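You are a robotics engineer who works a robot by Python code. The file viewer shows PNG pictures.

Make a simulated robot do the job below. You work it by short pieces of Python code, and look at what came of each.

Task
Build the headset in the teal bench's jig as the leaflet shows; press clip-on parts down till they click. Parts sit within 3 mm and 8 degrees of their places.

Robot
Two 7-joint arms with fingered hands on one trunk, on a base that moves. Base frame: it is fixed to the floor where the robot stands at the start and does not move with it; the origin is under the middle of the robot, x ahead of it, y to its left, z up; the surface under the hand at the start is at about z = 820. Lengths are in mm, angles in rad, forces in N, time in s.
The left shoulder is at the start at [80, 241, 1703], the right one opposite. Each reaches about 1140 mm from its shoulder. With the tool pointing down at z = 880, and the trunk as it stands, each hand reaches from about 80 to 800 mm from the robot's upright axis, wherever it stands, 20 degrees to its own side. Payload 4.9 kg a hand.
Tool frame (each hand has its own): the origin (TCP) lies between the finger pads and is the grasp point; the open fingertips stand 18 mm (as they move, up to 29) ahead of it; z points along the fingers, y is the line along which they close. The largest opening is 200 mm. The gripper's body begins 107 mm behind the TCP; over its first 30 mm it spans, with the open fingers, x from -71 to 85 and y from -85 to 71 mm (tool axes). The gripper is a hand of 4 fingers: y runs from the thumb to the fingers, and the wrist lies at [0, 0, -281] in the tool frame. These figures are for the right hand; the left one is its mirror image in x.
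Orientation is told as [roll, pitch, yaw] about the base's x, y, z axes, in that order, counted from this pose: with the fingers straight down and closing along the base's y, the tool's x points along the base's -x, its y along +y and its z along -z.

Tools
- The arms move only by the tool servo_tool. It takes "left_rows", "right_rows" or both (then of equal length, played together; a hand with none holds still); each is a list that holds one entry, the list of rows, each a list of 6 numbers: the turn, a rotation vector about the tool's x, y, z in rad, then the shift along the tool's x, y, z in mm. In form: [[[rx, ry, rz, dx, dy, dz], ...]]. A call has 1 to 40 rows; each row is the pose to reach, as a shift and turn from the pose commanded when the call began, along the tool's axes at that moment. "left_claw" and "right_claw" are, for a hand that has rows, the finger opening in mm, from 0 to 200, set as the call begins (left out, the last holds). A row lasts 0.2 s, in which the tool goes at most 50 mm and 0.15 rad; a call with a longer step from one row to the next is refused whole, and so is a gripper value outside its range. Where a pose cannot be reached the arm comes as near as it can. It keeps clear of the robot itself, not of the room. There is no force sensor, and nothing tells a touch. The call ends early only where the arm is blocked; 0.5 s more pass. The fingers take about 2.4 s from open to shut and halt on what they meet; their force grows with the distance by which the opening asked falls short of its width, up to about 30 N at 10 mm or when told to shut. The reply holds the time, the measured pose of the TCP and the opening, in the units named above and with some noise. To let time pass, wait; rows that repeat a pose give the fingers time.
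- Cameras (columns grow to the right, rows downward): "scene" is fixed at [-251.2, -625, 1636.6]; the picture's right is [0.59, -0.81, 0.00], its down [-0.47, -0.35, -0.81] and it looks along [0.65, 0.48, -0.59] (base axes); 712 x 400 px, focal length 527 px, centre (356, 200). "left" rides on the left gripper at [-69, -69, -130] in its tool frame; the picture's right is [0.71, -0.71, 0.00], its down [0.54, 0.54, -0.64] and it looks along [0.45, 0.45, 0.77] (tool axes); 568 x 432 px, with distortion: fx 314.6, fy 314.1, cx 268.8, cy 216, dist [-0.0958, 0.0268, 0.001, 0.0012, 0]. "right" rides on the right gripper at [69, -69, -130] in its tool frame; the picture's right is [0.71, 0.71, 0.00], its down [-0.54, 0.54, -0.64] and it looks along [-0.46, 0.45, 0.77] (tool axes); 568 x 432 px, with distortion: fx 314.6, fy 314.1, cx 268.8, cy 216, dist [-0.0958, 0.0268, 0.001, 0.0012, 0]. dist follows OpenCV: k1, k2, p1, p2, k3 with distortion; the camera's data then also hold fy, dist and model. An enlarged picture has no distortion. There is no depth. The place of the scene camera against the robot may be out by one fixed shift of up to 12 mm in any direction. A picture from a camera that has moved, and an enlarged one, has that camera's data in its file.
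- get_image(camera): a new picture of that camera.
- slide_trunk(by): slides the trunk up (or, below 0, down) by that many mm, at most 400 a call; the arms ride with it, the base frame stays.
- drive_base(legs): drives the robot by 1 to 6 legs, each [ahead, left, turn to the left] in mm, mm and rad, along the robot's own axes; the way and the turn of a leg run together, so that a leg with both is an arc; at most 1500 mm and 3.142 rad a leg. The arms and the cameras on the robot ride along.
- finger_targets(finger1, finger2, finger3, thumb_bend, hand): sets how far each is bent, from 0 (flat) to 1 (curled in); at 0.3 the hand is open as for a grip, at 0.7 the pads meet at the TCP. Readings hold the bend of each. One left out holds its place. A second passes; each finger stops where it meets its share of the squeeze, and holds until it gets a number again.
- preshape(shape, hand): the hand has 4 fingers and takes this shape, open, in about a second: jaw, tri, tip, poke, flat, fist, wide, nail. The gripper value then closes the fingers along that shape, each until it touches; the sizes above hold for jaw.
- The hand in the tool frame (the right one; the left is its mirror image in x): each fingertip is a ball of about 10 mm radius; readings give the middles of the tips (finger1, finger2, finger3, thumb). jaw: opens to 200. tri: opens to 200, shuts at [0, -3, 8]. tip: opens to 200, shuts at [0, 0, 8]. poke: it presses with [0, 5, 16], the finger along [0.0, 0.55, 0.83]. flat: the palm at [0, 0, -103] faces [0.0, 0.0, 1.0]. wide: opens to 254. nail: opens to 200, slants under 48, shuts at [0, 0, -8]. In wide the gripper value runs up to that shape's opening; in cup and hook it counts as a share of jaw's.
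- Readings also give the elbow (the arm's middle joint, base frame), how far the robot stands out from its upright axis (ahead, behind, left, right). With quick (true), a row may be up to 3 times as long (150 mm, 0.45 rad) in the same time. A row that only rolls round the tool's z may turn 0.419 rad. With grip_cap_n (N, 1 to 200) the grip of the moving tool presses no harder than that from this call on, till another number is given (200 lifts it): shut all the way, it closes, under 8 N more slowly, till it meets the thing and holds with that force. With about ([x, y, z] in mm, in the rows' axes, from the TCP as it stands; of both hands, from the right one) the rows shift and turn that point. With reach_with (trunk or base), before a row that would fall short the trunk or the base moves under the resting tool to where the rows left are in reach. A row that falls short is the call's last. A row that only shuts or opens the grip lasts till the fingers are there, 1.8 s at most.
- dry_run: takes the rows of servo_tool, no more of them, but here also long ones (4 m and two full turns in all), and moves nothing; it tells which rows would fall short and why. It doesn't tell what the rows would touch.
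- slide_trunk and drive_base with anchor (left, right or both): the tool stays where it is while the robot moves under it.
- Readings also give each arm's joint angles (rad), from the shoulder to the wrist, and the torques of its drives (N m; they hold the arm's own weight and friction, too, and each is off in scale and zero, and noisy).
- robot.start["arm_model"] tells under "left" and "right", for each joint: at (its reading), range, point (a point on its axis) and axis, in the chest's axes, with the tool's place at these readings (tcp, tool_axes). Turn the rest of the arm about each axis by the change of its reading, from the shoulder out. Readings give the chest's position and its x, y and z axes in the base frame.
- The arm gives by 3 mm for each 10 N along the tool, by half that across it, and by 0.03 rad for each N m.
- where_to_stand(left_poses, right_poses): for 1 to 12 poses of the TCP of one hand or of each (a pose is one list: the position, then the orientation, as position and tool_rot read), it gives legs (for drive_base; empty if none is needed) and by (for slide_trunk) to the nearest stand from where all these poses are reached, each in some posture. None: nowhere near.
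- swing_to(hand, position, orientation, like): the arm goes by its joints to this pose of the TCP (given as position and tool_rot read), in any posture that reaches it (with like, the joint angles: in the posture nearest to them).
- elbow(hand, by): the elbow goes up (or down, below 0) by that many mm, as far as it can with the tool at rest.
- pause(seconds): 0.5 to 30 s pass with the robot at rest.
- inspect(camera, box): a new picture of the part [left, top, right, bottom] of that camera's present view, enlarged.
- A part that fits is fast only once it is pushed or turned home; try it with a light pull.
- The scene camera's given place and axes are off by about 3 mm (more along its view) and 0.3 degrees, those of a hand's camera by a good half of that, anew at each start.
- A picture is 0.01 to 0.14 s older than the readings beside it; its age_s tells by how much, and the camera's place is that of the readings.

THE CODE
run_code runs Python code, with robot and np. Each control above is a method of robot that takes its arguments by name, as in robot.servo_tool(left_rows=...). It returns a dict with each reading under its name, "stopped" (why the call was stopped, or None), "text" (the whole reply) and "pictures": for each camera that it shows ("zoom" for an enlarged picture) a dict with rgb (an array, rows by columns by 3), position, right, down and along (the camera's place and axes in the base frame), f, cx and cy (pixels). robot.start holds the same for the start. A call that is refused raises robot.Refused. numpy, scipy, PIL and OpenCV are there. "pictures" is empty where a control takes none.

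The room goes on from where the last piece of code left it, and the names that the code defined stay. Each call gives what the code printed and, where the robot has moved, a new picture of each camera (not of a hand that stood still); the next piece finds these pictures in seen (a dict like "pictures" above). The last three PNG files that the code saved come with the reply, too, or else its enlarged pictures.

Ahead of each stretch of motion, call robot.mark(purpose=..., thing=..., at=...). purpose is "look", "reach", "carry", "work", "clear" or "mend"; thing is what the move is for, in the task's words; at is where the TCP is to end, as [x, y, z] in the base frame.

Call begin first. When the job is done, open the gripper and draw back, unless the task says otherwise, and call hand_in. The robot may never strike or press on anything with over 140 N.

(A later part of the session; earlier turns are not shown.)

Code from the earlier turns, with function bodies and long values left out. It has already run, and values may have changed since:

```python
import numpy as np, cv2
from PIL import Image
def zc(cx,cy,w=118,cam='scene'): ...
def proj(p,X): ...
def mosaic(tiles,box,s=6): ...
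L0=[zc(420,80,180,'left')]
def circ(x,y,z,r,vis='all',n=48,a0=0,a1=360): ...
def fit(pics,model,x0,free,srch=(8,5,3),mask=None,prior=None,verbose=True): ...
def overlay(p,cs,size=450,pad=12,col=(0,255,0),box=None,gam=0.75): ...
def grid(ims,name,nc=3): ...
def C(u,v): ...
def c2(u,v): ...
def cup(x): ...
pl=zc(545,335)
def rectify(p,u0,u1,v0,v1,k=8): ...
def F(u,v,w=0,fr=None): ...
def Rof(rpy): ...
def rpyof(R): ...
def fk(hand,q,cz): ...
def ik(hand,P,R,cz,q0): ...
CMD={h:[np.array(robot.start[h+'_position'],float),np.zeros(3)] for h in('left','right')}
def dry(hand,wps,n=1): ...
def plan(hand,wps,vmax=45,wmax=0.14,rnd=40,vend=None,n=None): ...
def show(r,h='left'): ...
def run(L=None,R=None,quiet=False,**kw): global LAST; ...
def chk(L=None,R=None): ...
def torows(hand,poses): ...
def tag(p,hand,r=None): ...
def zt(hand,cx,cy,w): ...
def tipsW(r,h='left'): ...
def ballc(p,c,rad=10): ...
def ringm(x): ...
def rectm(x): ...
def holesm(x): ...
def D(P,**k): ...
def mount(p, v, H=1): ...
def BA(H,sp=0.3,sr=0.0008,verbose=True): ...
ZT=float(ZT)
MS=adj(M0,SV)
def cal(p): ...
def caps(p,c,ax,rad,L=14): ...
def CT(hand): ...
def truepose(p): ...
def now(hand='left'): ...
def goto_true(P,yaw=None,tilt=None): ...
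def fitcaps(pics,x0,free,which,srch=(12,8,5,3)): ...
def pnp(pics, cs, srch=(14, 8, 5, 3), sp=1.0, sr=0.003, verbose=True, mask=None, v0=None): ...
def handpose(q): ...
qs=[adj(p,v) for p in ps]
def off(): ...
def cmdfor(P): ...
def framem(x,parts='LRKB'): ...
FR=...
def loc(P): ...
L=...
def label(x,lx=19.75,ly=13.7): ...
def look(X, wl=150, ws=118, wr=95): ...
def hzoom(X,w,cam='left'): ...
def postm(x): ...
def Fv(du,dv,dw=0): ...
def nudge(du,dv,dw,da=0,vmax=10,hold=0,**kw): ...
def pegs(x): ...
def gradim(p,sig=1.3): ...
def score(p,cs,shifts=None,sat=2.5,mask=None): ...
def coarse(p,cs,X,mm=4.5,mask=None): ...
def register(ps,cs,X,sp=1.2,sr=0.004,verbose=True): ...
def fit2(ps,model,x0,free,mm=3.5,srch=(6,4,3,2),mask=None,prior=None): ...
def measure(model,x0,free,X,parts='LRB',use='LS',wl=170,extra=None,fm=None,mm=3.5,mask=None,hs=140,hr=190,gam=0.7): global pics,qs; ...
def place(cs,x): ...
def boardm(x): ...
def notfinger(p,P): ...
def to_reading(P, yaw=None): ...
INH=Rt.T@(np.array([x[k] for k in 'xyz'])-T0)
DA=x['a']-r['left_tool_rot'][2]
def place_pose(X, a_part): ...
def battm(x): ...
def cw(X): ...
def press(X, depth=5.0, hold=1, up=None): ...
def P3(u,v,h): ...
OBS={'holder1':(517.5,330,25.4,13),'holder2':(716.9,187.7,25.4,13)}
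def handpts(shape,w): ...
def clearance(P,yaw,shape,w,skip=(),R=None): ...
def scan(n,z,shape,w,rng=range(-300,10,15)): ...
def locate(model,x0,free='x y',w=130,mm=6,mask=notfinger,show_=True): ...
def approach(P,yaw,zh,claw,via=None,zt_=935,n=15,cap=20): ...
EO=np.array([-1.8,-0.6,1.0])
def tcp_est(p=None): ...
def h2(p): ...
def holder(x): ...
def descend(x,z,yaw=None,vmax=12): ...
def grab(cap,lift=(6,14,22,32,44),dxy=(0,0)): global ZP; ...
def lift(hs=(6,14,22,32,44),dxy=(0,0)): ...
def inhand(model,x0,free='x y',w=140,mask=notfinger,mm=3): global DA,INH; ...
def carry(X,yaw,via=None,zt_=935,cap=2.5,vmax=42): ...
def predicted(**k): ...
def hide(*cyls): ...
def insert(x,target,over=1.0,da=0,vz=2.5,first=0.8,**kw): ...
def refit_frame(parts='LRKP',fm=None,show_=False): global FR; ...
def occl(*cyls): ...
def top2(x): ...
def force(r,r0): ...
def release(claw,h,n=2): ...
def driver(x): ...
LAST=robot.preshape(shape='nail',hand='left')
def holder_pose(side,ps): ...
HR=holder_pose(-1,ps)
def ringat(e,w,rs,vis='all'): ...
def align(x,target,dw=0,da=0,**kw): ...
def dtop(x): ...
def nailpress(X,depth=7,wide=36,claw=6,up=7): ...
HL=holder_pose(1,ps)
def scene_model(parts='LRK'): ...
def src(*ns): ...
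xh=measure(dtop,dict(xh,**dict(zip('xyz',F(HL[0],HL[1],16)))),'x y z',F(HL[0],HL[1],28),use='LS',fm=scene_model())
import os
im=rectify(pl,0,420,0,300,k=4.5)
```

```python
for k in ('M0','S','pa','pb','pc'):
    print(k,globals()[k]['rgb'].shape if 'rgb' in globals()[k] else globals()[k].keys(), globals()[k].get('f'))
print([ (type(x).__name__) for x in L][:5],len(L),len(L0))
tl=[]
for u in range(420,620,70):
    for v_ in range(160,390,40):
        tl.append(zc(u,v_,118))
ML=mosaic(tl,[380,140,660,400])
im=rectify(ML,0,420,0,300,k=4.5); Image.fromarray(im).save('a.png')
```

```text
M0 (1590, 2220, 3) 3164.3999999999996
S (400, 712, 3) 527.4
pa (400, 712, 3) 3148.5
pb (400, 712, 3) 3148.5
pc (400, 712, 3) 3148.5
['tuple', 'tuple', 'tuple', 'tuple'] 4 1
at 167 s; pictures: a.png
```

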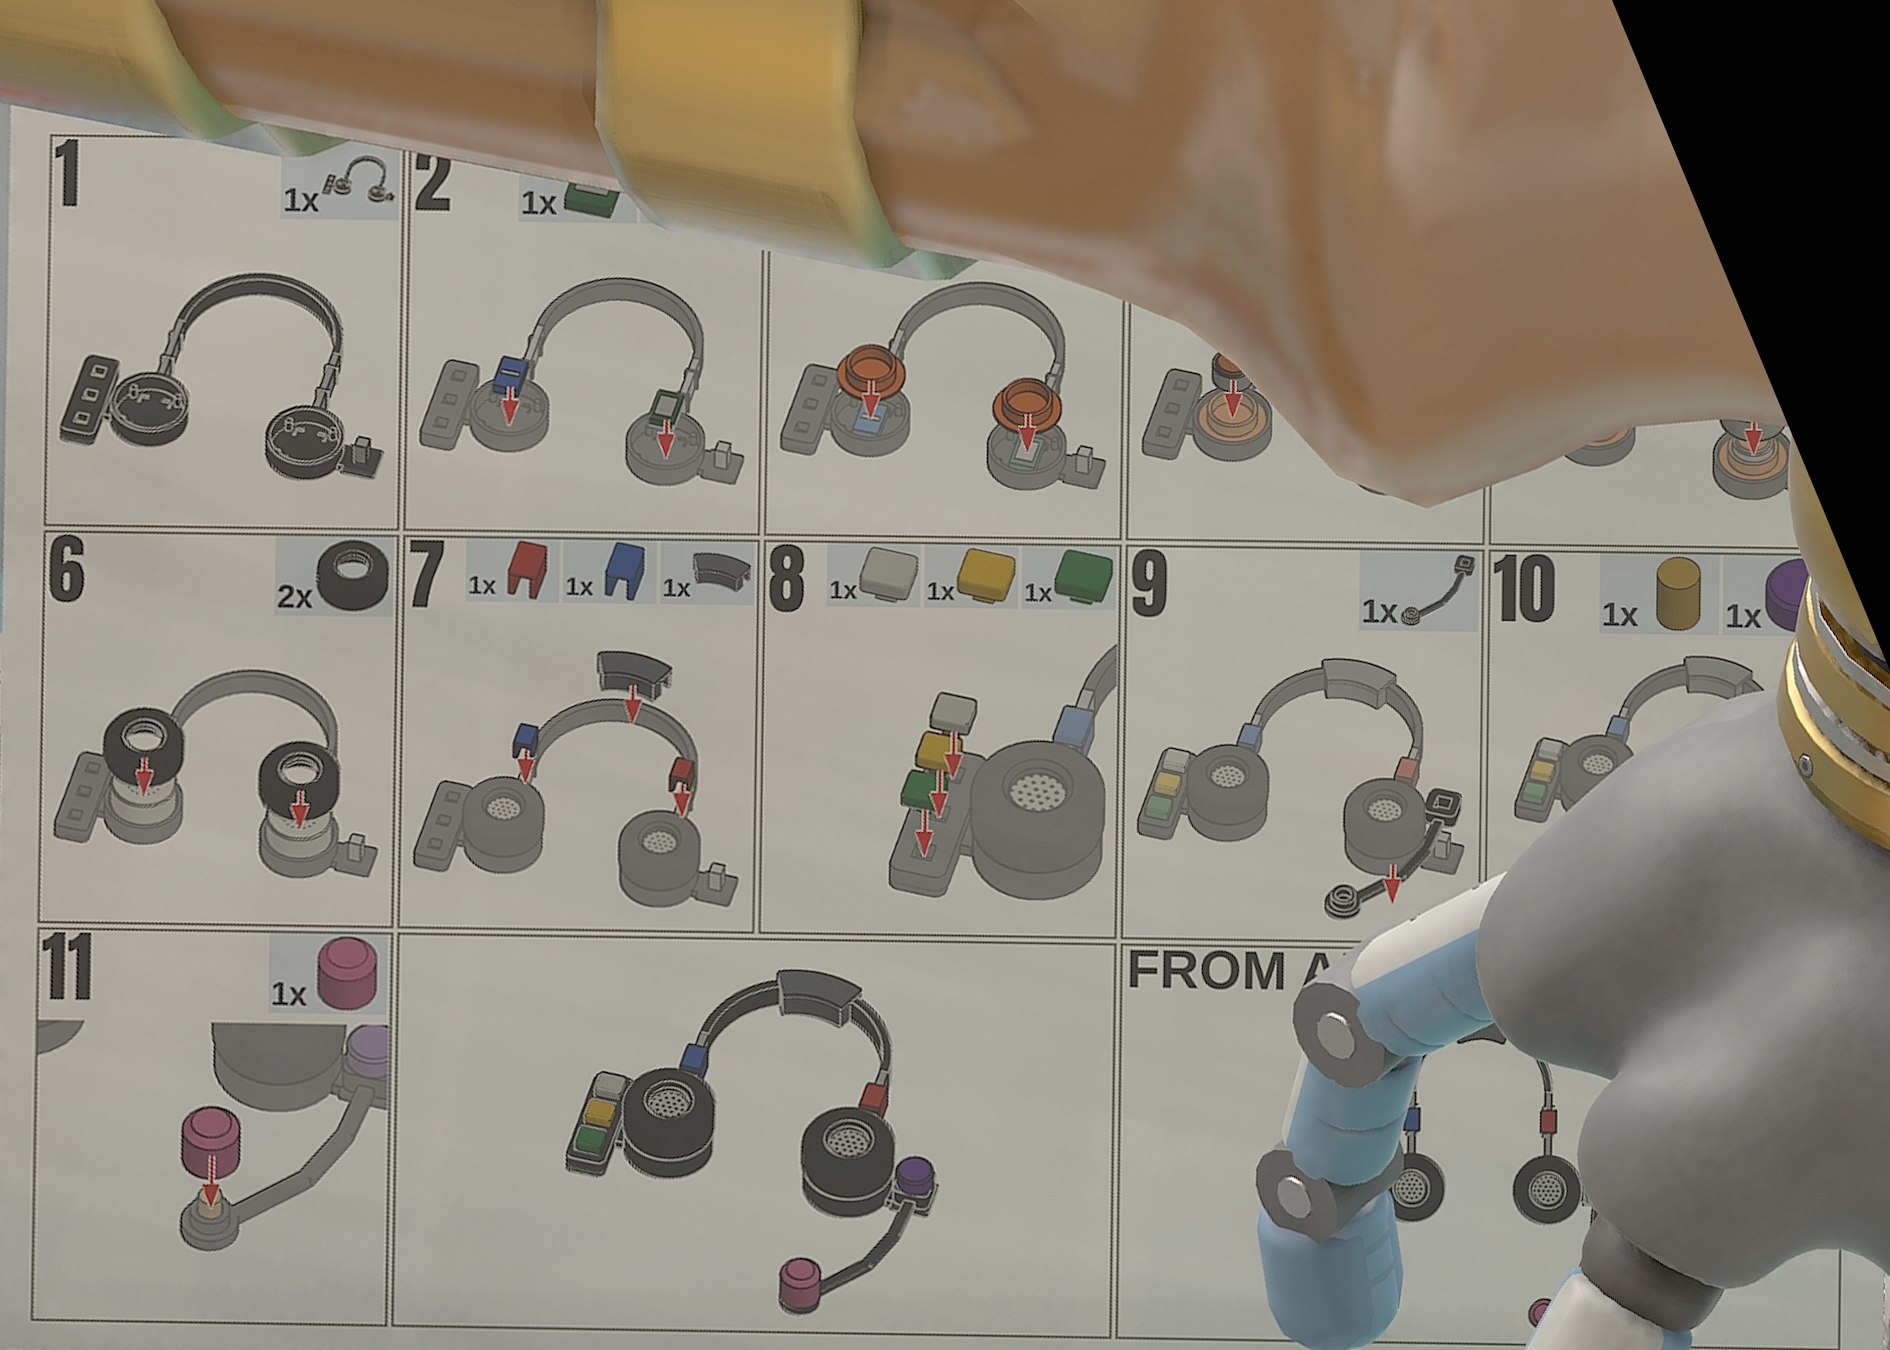

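View /workdir/runs/start0/m0.png

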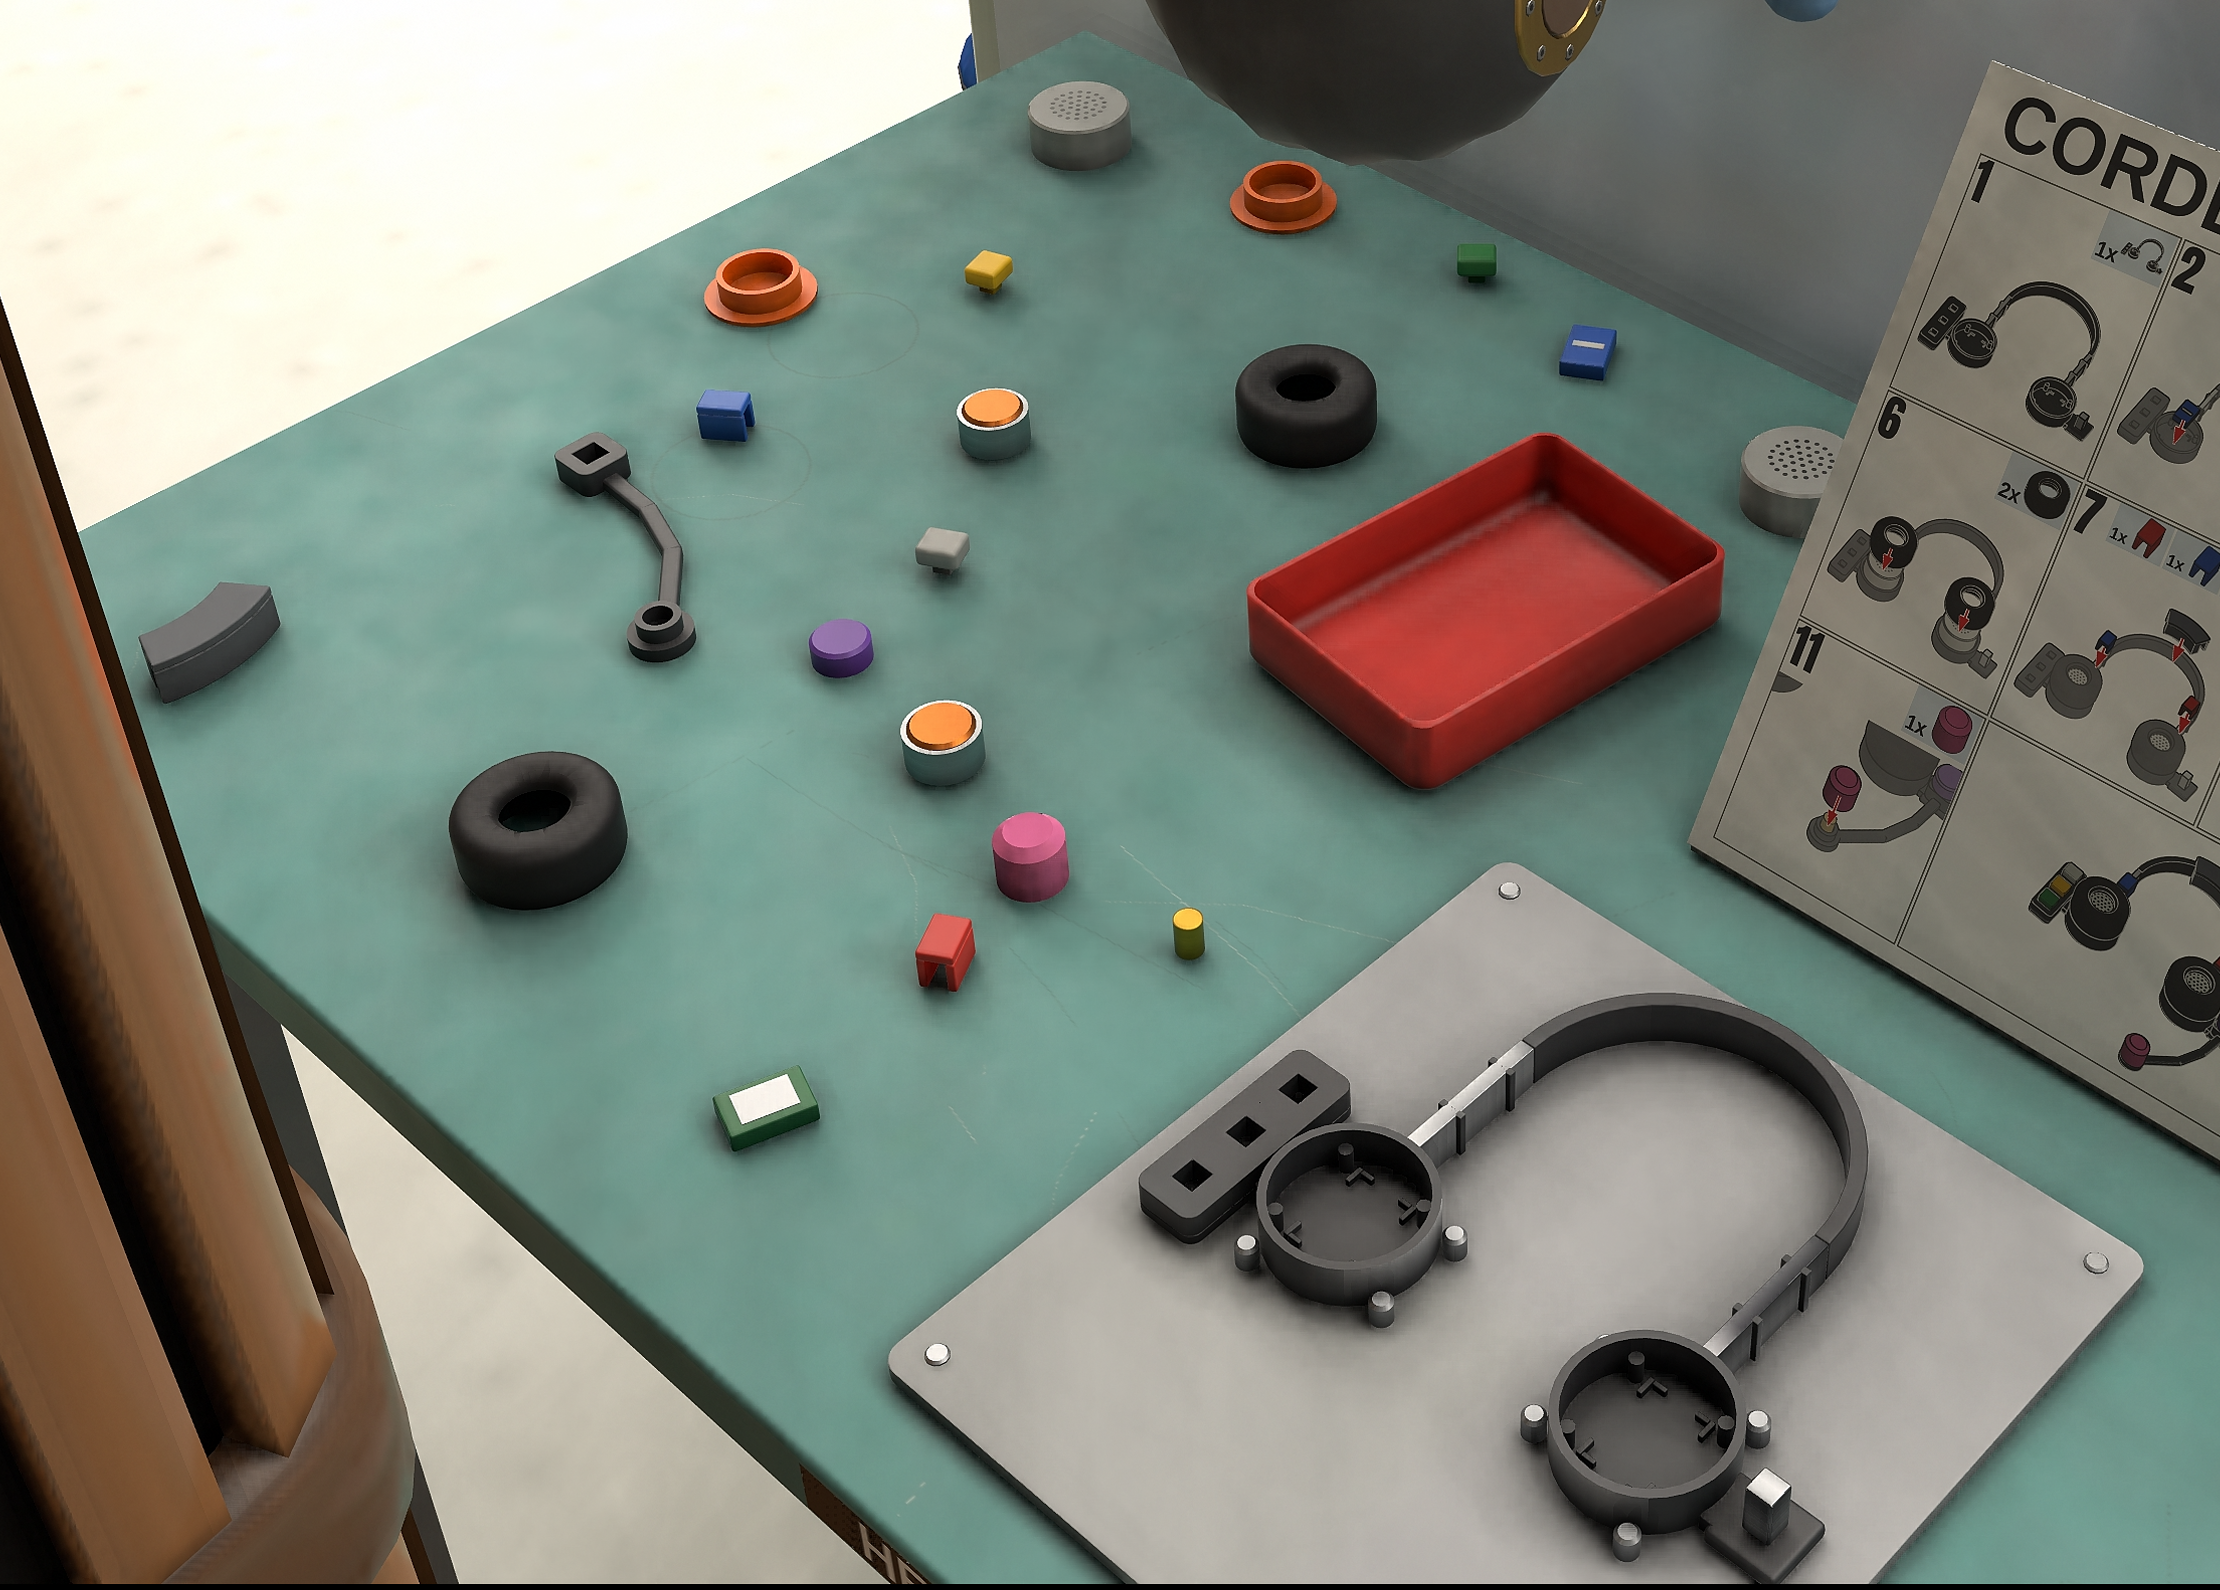

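```python
for n in ('gr1','gr2','cush1','cush2'):
    scan(n,ZT+25,'jaw',70 if n[0]=='g' else 80,range(-300,-60,15))
def grille(x): return place([circ(0,0,x['h']-x['c'],x['r'],'nearw'),circ(0,0,x['h'],x['rt']),circ(0,0,0,x['r'],'near')],x)
ims=[]
GR={}
for n in ('gr1','gr2'):
    x0=dict(x=OBS[n][0],y=OBS[n][1],z=ZT,h=22.3,c=1.5,r=24.2,rt=23)
    u,v_=proj(cal(seen['scene']),[x0['x'],x0['y'],ZT+10]); q=cal(zc(u,v_,118))
    GR[n]=fit([q],grille,x0,'x y h r rt c' if n=='gr2' else 'x y',srch=(6,4,3)); ims.append(overlay(q,grille(GR[n]),600,pad=25))
grid(ims,'a.png',2)
```

```text
gr1 [(-300, 1.0, 'tray2_0.5'), (-285, -1.0, 'tray2_0.6'), (-270, 0.0, 'tray2_0.9'), (-255, 5.0, 'tray3_0.0'), (-240, 16.0, 'tray3_0.0'), (-225, 8.0, 'tray2_0.4'), (-210, 1.0, 'tray2_0.5'), (-195, -1.0, 'tray2_0.6'), (-180, 0.0, 'tray2_0.9'), (-165, 5.0, 'tray3_0.0'), (-150, 16.0, 'tray3_0.0'), (-135, 8.0, 'tray2_0.4'), (-120, 1.0, 'tray2_0.5'), (-105, -1.0, 'tray2_0.6'), (-90, 0.0, 'tray2_0.9'), (-75, 5.0, 'tray3_0.0')]
gr2 [(-300, 11.0, 'wall'), (-285, 23.0, 'wall'), (-270, 31.0, 'wall'), (-255, 35.0, 'wall'), (-240, 45.0, 'wall'), (-225, 48.0, 'wall'), (-210, 37.0, 'wall'), (-195, 31.0, 'wall'), (-180, 31.0, 'wall'), (-165, 35.0, 'wall'), (-150, 45.0, 'wall'), (-135, 48.0, 'wall'), (-120, 37.0, 'wall'), (-105, 31.0, 'wall'), (-90, 31.0, 'wall'), (-75, 35.0, 'wall')]
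cush1 [(-300, 56.0, 'boom5'), (-285, 59.0, 'cap'), (-270, 54.0, 'boom5'), (-255, 43.0, 'boom5'), (-240, 40.0, 'boom5'), (-225, 44.0, 'boom5'), (-210, 56.0, 'boom5'), (-195, 59.0, 'cap'), (-180, 54.0, 'boom5'), (-165, 43.0, 'boom5'), (-150, 40.0, 'boom5'), (-135, 44.0, 'boom5'), (-120, 56.0, 'boom5'), (-105, 59.0, 'cap'), (-90, 54.0, 'boom5'), (-75, 43.0, 'boom5')]
cush2 [(-300, 18.0, 'tray1_0.5'), (-285, 15.0, 'tray1_0.6'), (-270, 16.0, 'tray1_0.8'), (-255, 22.0, 'tray1_0.9'), (-240, 32.0, 'tray2_0.0'), (-225, 25.0, 'tray1_0.5'), (-210, 18.0, 'tray1_0.5'), (-195, 15.0, 'tray1_0.6'), (-180, 16.0, 'tray1_0.8'), (-165, 22.0, 'tray1_0.9'), (-150, 32.0, 'tray2_0.0'), (-135, 25.0, 'tray1_0.5'), (-120, 18.0, 'tray1_0.5'), (-105, 15.0, 'tray1_0.6'), (-90, 16.0, 'tray1_0.8'), (-75, 22.0, 'tray1_0.9')]
{'x': 665.54, 'y': -127.28} n 77 inl 0.88
{'x': 700.85, 'y': 300.77, 'h': 21.85, 'r': 24.22, 'rt': 23.29, 'c': 1.36} n 94 inl 0.86
at 167 s; pictures: a.png
```

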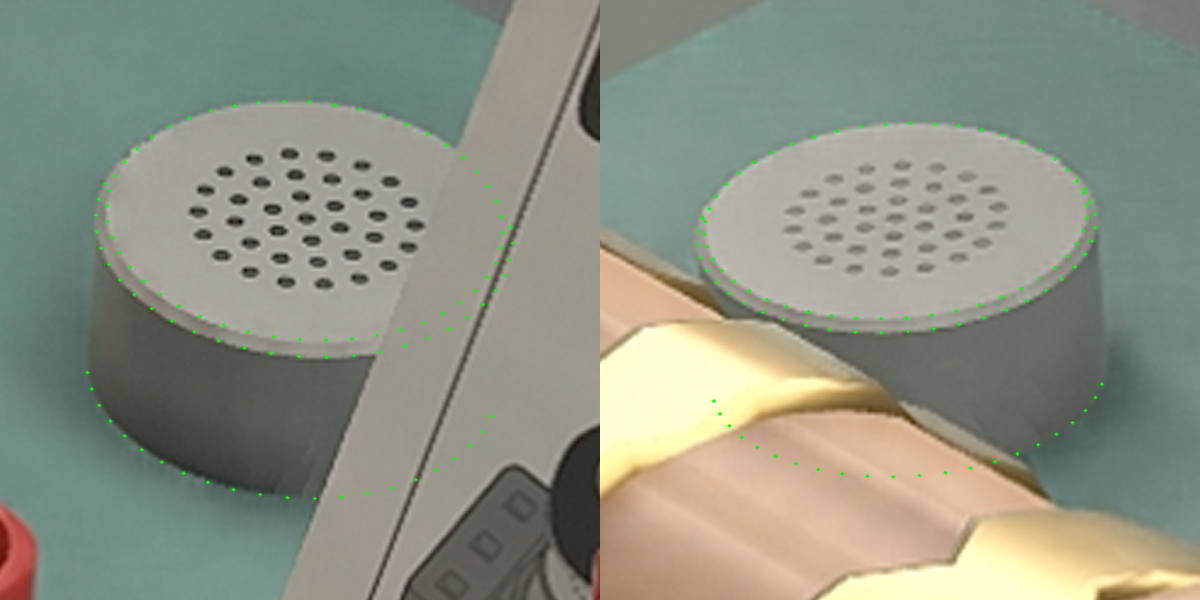

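```python
def pathclear(ps,shape,w,skip=()):
    ws=w if hasattr(w,'__len__') else [w]*len(ps)
    return [clearance(P+EO,0,shape,w_,skip,R=Rof(rr)) for (P,rr),w_ in zip(ps,ws)]
sv=[CMD['left'][0].copy(),CMD['left'][1].copy()]
CMD['left']=[np.array([268,-195,915.]),sv[1].copy()]
Y=np.radians(-238); g=GR['gr1']
W=[((400,-100,935),(0,0,np.radians(-205))),((600,-90,930),(0,0,Y)),(cmdfor([g['x']+1.5,g['y'],905]),(0,0,Y)),(cmdfor([g['x']+1.5,g['y'],872]),(0,0,Y))]
ps=plan('left',W,rnd=60,n=16); CMD['left']=sv
print(len(ps)); print(pathclear(ps,'jaw',np.clip(200-np.arange(len(ps))*11,68,200),('gr1',)))
print(chk(ps))
print(clearance([g['x'],g['y'],844],Y,'jaw',68,('gr1','tray')),clearance([g['x'],g['y'],844],Y,'jaw',68,('gr1',)))
```

```text
16
[(71.0, 'red'), (66.0, 'foam'), (68.0, 'foam'), (66.0, 'leaflet'), (58.0, 'leaflet'), (49.0, 'leaflet'), (40.0, 'leaflet'), (35.0, 'leaflet'), (40.0, 'leaflet'), (50.0, 'leaflet'), (49.0, 'leaflet'), (43.0, 'leaflet'), (38.0, 'leaflet'), (41.0, 'tray3_0.0'), (34.0, 'tray3_0.0'), (29.0, 'tray3_0.0')]
every row is in reach
left fingertips at the last pose, as now bent (base frame): [[590.0, -4.0, 885.0], [656.0, -135.0, 880.0], [745.0, -252.0, 885.0], [679.0, -121.0, 879.0]]
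(41.0, 'wall') (16.0, 'tray2_0.2')
at 167 s; pictures: scene
```

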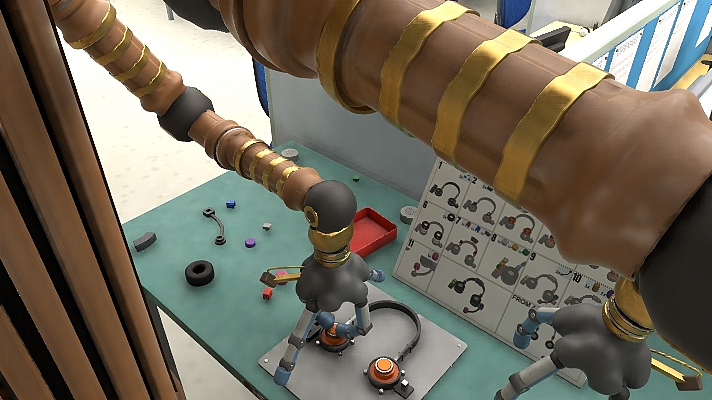

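```python
robot.mark(purpose='clear',thing='second driver',at=[268,-195,915])
P0,rr=CMD['left']
r=run(plan('left',[(P0+[0,0,30],rr),((268,-195,915.),rr)],vmax=35,rnd=20))
robot.mark(purpose='reach',thing='first grille',at=[g['x'],g['y'],844])
r=robot.preshape(shape='jaw',hand='left'); print(r['left_fingertips'])
ps=plan('left',W,rnd=60,n=16)
r=run(ps,left_claw=68,grip_cap_n=20); print(r['left_fingertips'])
GD={k:GR['gr2'][k] for k in ('h','r','rt','c')}
xg=locate(grille,dict(g,**GD),'x y',w=190)
print(tcp_est())
```

```text
left t 168.7 pos [ 266.7 -194.9  917.8] -cmd [-1.3  0.1  2.8] rot err mrad [-4.02  0.94 -2.86] w 6.3 stopped None
[[-111.1, -0.1, 8.3], [-0.2, 106.1, 8.9], [110.2, -0.1, 9.1], [0.7, -105.3, 9.2]]
left t 173.2 pos [ 667.7 -126.1  869.8] -cmd [-1.14  0.58 -1.2 ] rot err mrad [ 1.59 -2.54  1.7 ] w 66.8 stopped None
[[-42.6, 0.0, 8.7], [0.0, 43.6, 8.2], [44.2, 0.2, 8.0], [0.2, -44.3, 8.8]]
{'x': 667.14, 'y': -127.24} n 82 inl 0.83
[ 667.2  -126.42  870.95]
at 173 s; pictures: scene, left, a.png
```

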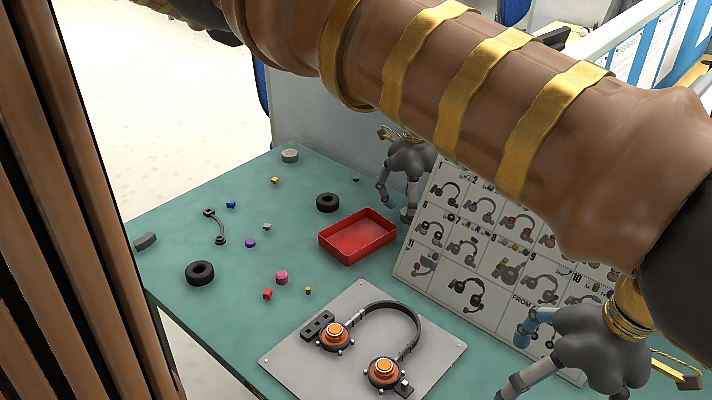

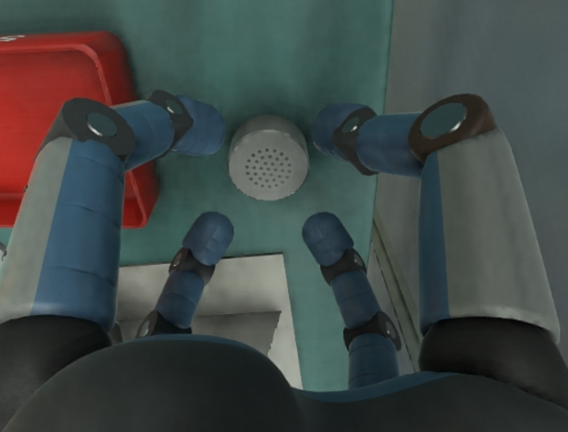

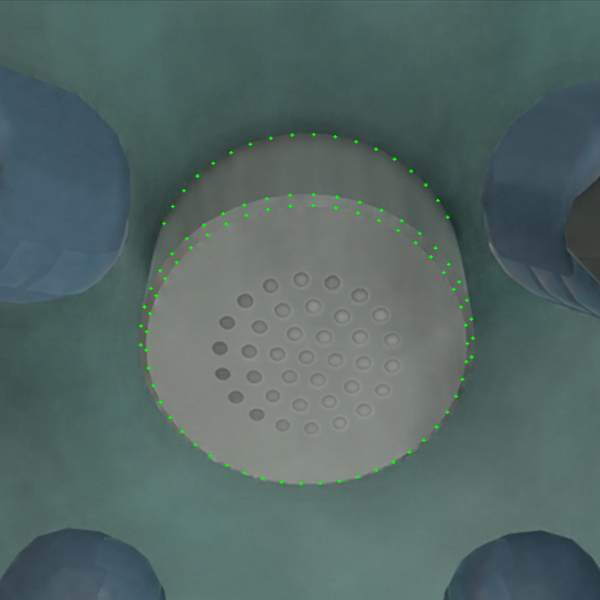

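```python
r=descend(xg,844.5)
grab(10); OBS.pop('gr1')
x1=locate(grille,dict(xg,x=tcp_est()[0],y=tcp_est()[1]),'x y',w=190)
print(tcp_est())
```

```text
left t 174.6 pos [ 667.4 -128.   844.6] -cmd [-1.37 -0.51  0.05] rot err mrad [ 1.59 -2.54  1.7 ] w 66.8 stopped None
left t 176.4 pos [ 666.7 -128.8  844.4] -cmd [-2.07 -1.31 -0.15] rot err mrad [ 1.59 -2.54  1.7 ] w 43.6 stopped None
[[-30.6, -0.1, 8.2], [0.1, 30.9, 7.5], [30.9, 0.4, 7.5], [-0.7, -31.7, 8.2]] [-1.45, 26.92, 6.75, 2.63, -0.35, -0.09, 0.1]
{'x': 666.82, 'y': -128.86} n 49 inl 0.82
[ 666.47 -128.47  845.23]
at 176 s; pictures: scene, left, a.png
```

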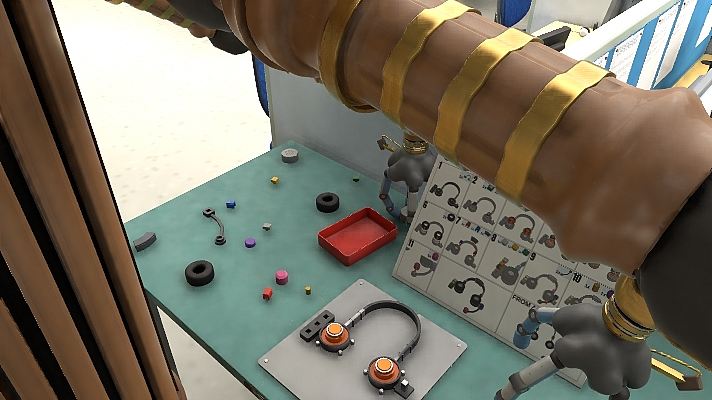

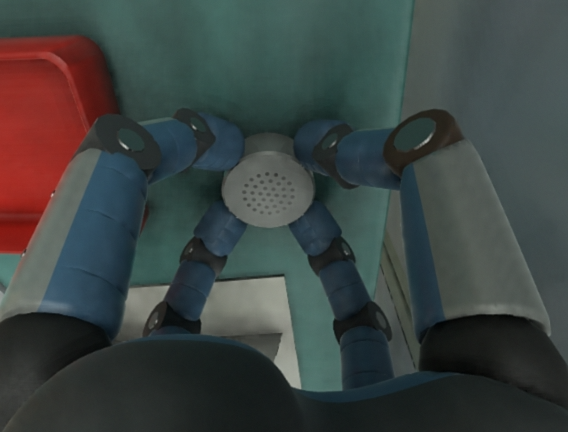

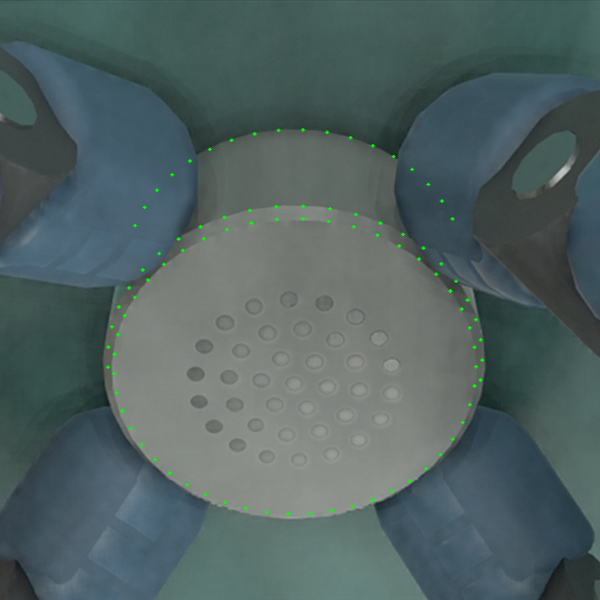

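```python
def sethand(x,dz=0):
    global INH,DA
    T0=tcp_est(); INH=Rof(CMD['left'][1]).T@(np.array([x['x'],x['y'],x['z']+dz])-T0); DA=x.get('a',0)-CMD['left'][1][2]; print('in hand',INH,np.degrees(DA))
def carry2(X,yaw,via,shape,w,skip=(),vmax=42,**kw):
    rr=np.array([0,0,yaw]); P=cw(X)-Rof(rr)@INH; P0,r0=CMD['left']
    W=via+[(np.r_[P[:2],P[2]+50],rr),(P+[0,0,11],rr)]
    ps=plan('left',W,vmax=vmax,rnd=45)+[(P+[0,0,4.5],rr),(P+[0,0,1.2],rr),(P,rr)]; c=chk(ps)
    if 'every row' not in c: print(c); raise Exception('reach')
    cl=pathclear(ps,shape,w,skip); print(len(ps),'rows, least clearance',min(cl))
    if min(cl)[0]<5: print(cl); raise Exception('clearance')
    r=run(ps,**kw); print(r['left_fingertips'],r['left_joint torques']); return r
sethand(x1,1.0)
_=refit_frame(); print(HR,HL)
X=F(HR[0],HR[1],29.5); robot.mark(purpose='carry',thing='first grille',at=[float(v) for v in X+[0,0,10]])
P0,rr=CMD['left']
r=carry2(X,np.radians(-208),[(P0+[0,0,60],rr),((600,-90,932),rr),((410,-110,935),(0,0,np.radians(-222)))],'jaw',44)
fmx=framem(FR,'LRKP')+ringat(HL,25.9,(18.5,))+ringat(HR,25.9,(18.5,))
xh=measure(grille,predicted(**GD),'x y z',F(HR[0],HR[1],35),use='LS',fm=fmx,wl=220,hs=170,hr=230,extra=[F(0,60,18)])
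```

```text
in hand [ 0.52 -0.09 24.97] 238.0
{'x': 248.96, 'y': -272.71, 'a': np.float64(-5.05)} n 426 inl 0.95
[ -0.31 -59.5   25.9 ] [ 0.11 59.44 25.9 ]
20 rows, least clearance (31.0, 'tray3_0.0')
left t 180.7 pos [ 245.6 -332.   880.7] -cmd [-1.   -0.01  1.53] rot err mrad [-2.58  3.65 -6.9 ] w 43.7 stopped None
[[-29.8, -1.9, 7.7], [0.1, 30.9, 7.5], [30.9, 0.4, 7.5], [-0.7, -31.7, 8.2]] [-1.07, 19.89, 7.18, 6.06, -0.28, 0.03, 0.12]
pnp [-1.32  1.41 -0.3 ] [ 1.55  1.53 -0.03] n 101 inl 0.82
pnp [ 1.04  0.75 -0.69] [ 0.64  3.01 -1.74] n 202 inl 0.79
hand by picture - reading [-1.62  1.7  -0.7 ]
{'x': 244.26, 'y': -329.75, 'z': 855.75} n 155 inl 0.76
in frame [  0.35 -57.23  30.25] turn 35.05
at 181 s; pictures: scene, left, a.png
```

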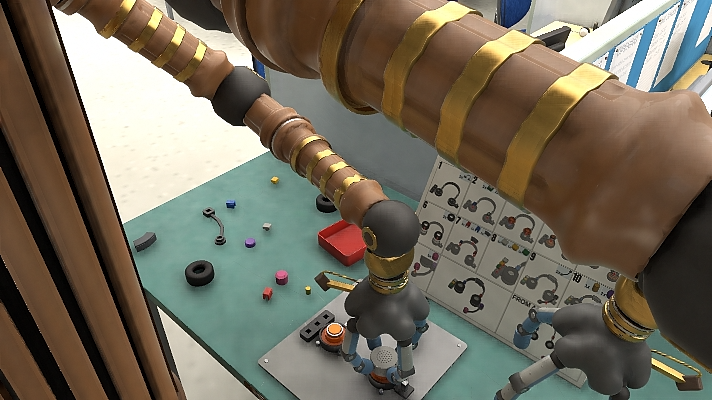

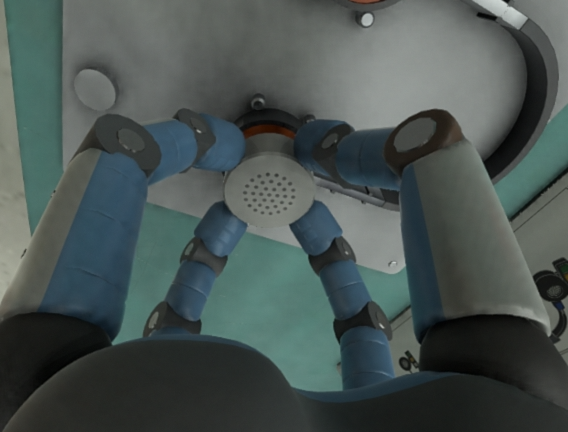

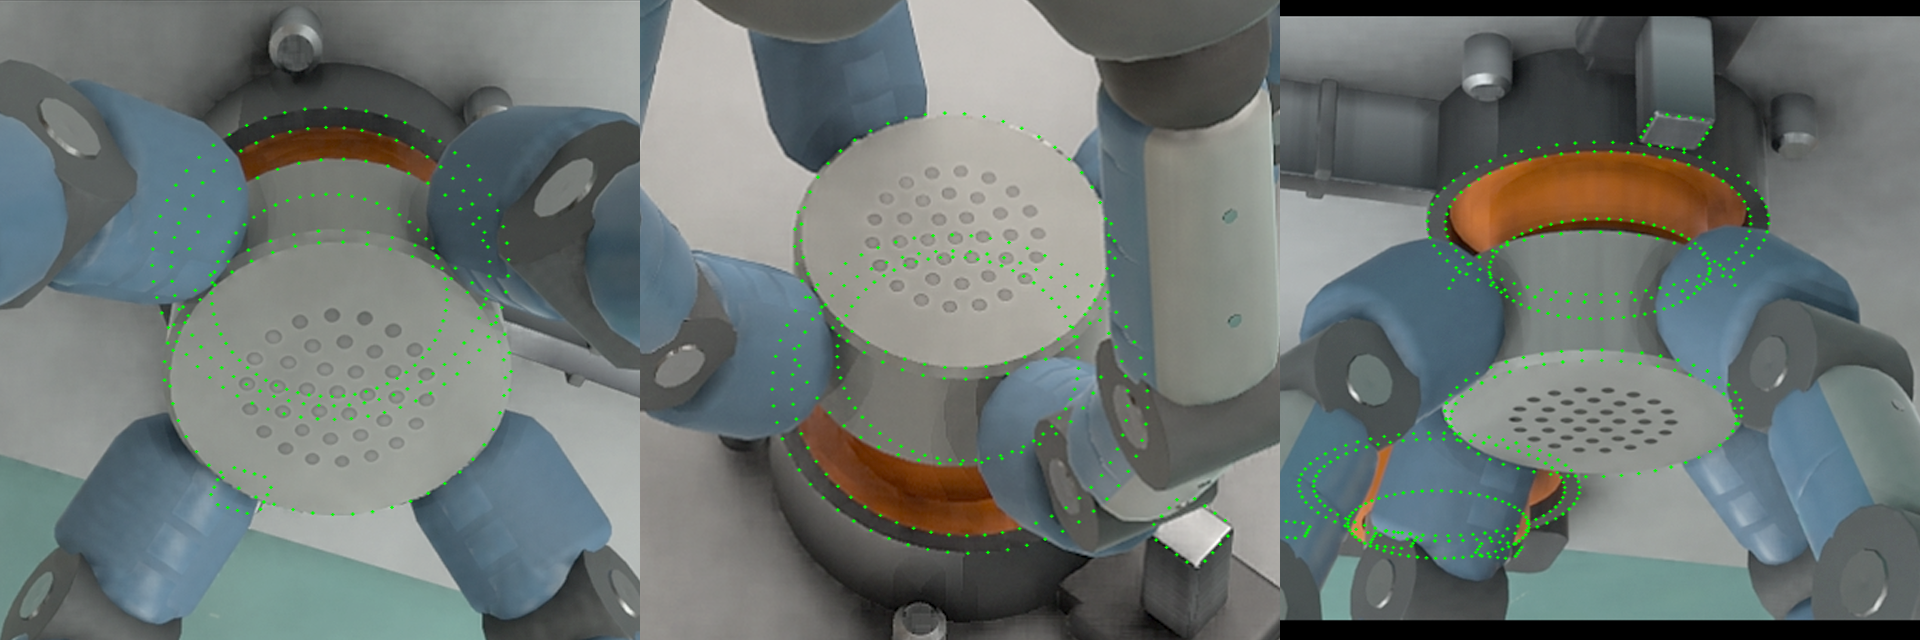

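```python
_=refit_frame(show_=True)
def pins(x): return []
fmx=framem(FR,'LRKPB')+ringat(HL,25.9,(18.5,))
mkR=lambda: occl((xh['x'],xh['y'],24.3,xh['z'],xh['z']+22))
xa=measure(grille,xh,'x y z',F(HR[0],HR[1],35),use='LS',fm=fmx,wl=220,hs=170,hr=230,extra=[F(0,40,18),F(110,20,18)],mask=notfinger)
xb_=fit2(qs,grille,xa,'x y z',mask=notfinger); print(loc([xb_[k] for k in 'xyz']))
xb_=fit2(qs[1:],grille,xa,'x y z',mask=notfinger); print(loc([xb_[k] for k in 'xyz']))
xb_=fit(qs,grille,xa,'x y z tx ty h r rt',mask=notfinger,srch=(3,2)); print(loc([xb_[k] for k in 'xyz']))
```

```text
{'x': 248.99, 'y': -272.77, 'a': np.float64(-5.02)} n 290 inl 0.81
pnp [-1.98  1.61 -0.39] [ 0.09 -2.54  0.81] n 131 inl 0.90
pnp [ 1.85  0.63 -0.35] [-0.2   5.06 -1.03] n 179 inl 0.84
hand by picture - reading [-1.67  1.73 -0.54]
{'x': 244.21, 'y': -329.76, 'z': 855.81} n 107 inl 0.79
in frame [  0.23 -57.19  30.31] turn 35.02
{'x': 244.3, 'y': -329.84, 'z': 855.58} n 145 inl 0.74
[  0.33 -57.26  30.08]
{'x': 244.47, 'y': -329.61, 'z': 855.4} n 92 inl 0.67
[  0.48 -57.02  29.9 ]
{'x': 243.93, 'y': -330.27, 'z': 855.4, 'tx': np.float64(-0.87), 'ty': np.float64(0.89), 'h': 22.09, 'r': 24.37, 'rt': 23.24} n 149 inl 0.95
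[ -0.01 -57.72  29.9 ]
at 181 s; pictures: b.png, a.png
```

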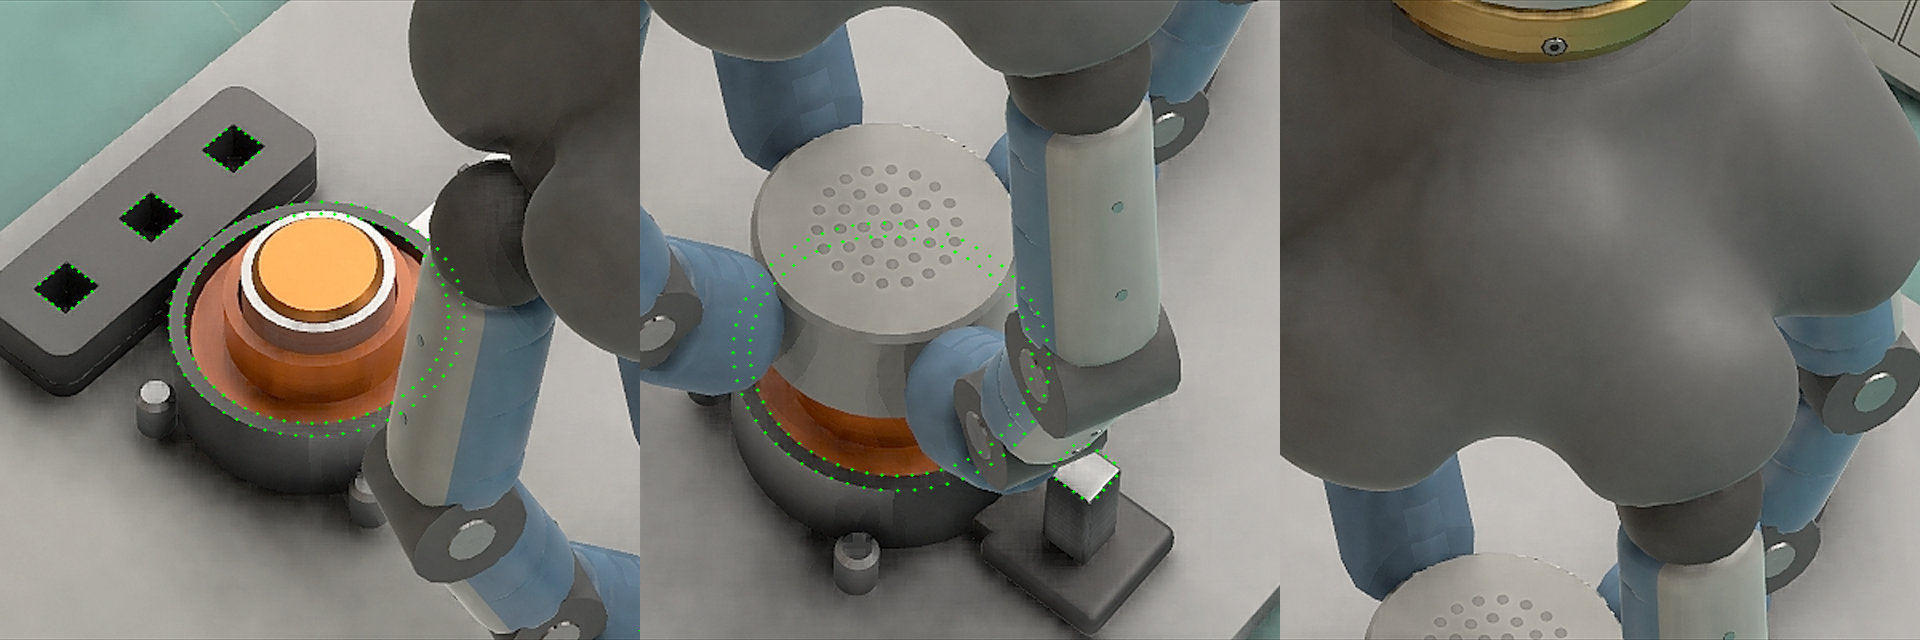

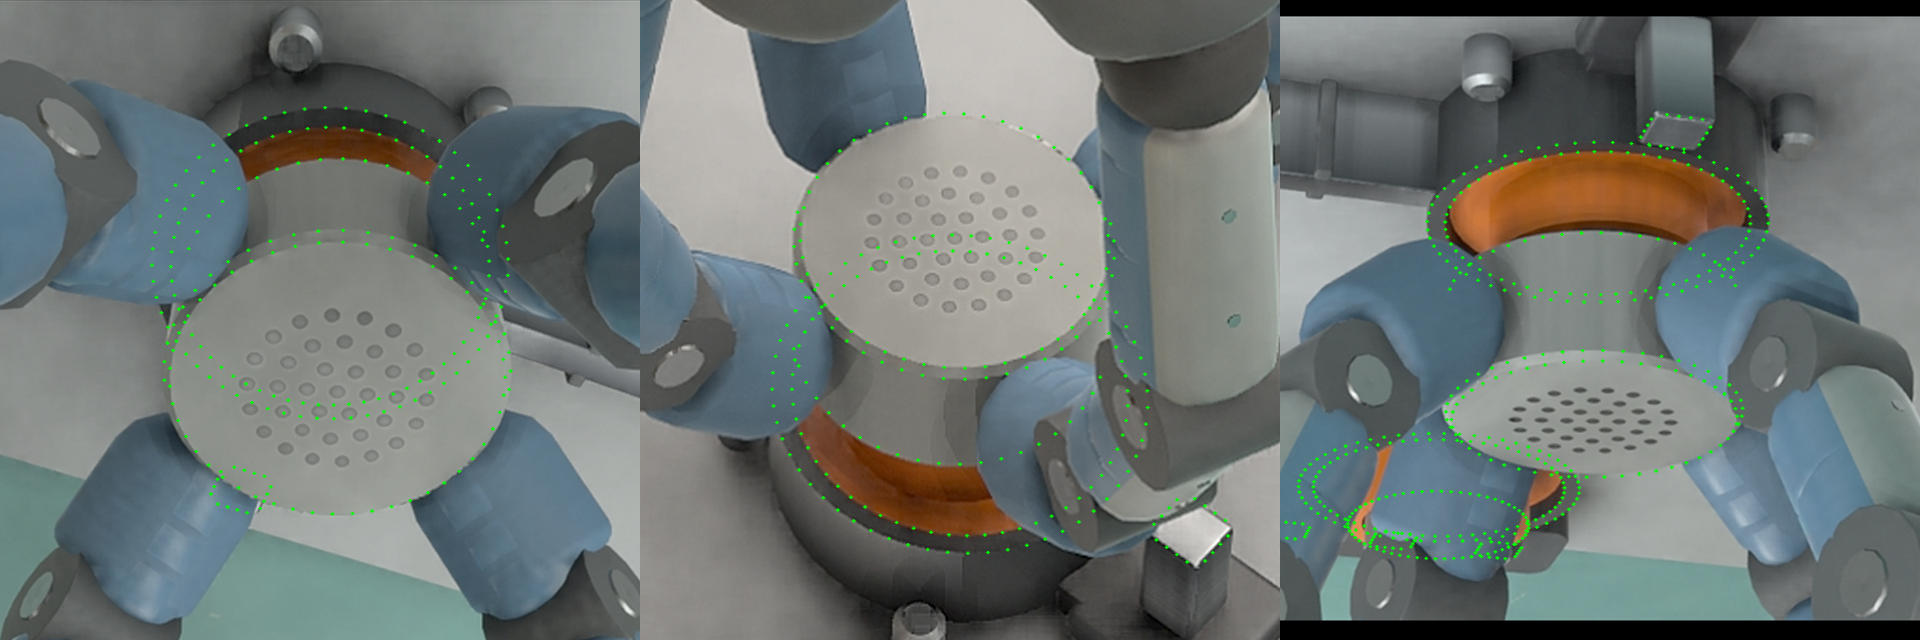

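```python
GD=dict(h=22.05,r=24.35,rt=23.25,c=1.3)
xh=dict(xb_,**GD)
robot.mark(purpose='carry',thing='first grille',at=[float(v) for v in F(0,-60,15+25)])
r0=LAST
r=insert(xh,(-0.1,-59.9,15.0),over=0.5,first=2.0,vz=3)
print(force(r,r0))
_=refit_frame()
fmx=framem(FR,'LRKPB')+ringat(HL,25.9,(18.5,))
def gtop(x): return place([circ(0,0,x['h']-x['c'],x['r'],'nearw'),circ(0,0,x['h'],x['rt'])],x)
xh=measure(gtop,dict(xh,tx=0,ty=0,**dict(zip('xyz',F(0,-60,16)))),'x y z tx ty',F(0,-60,28),use='LSR',fm=fmx,wl=220,hs=170,hr=230,extra=[F(0,40,18),F(110,20,18)],mask=notfinger)
```

```text
left t 182.6 pos [ 245.  -335.5  872.1] -cmd [-1.32 -1.35  8.33] rot err mrad [2.29 2.18 2.1 ] w 45.9 stopped None
[[-30.0, 0.0, 7.0], [0.4, 32.8, 8.5], [30.6, 0.7, 8.7], [0.0, -29.9, 5.5]] [-1.46, 16.05, 3.78, 2.54, -0.44, 0.22, 0.06]
[-0.3   0.89 11.71]
{'x': 248.97, 'y': -273.25, 'a': np.float64(-5.08)} n 316 inl 0.85
pnp [-2.13  0.73  2.07] [-3.58 -3.73 -0.12] n 101 inl 0.82
pnp [ 0.97  1.22 -1.1 ] [ 1.09  3.01 -1.54] n 172 inl 0.80
hand by picture - reading [-1.54  0.92 -0.37]
{'x': 243.17, 'y': -331.4, 'z': 843.6, 'tx': np.float64(0.65), 'ty': np.float64(-1.58)} n 43 inl 0.67
in frame [ -0.62 -58.43  18.1 ] turn 35.08
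at 183 s; pictures: scene, left, a.png
```

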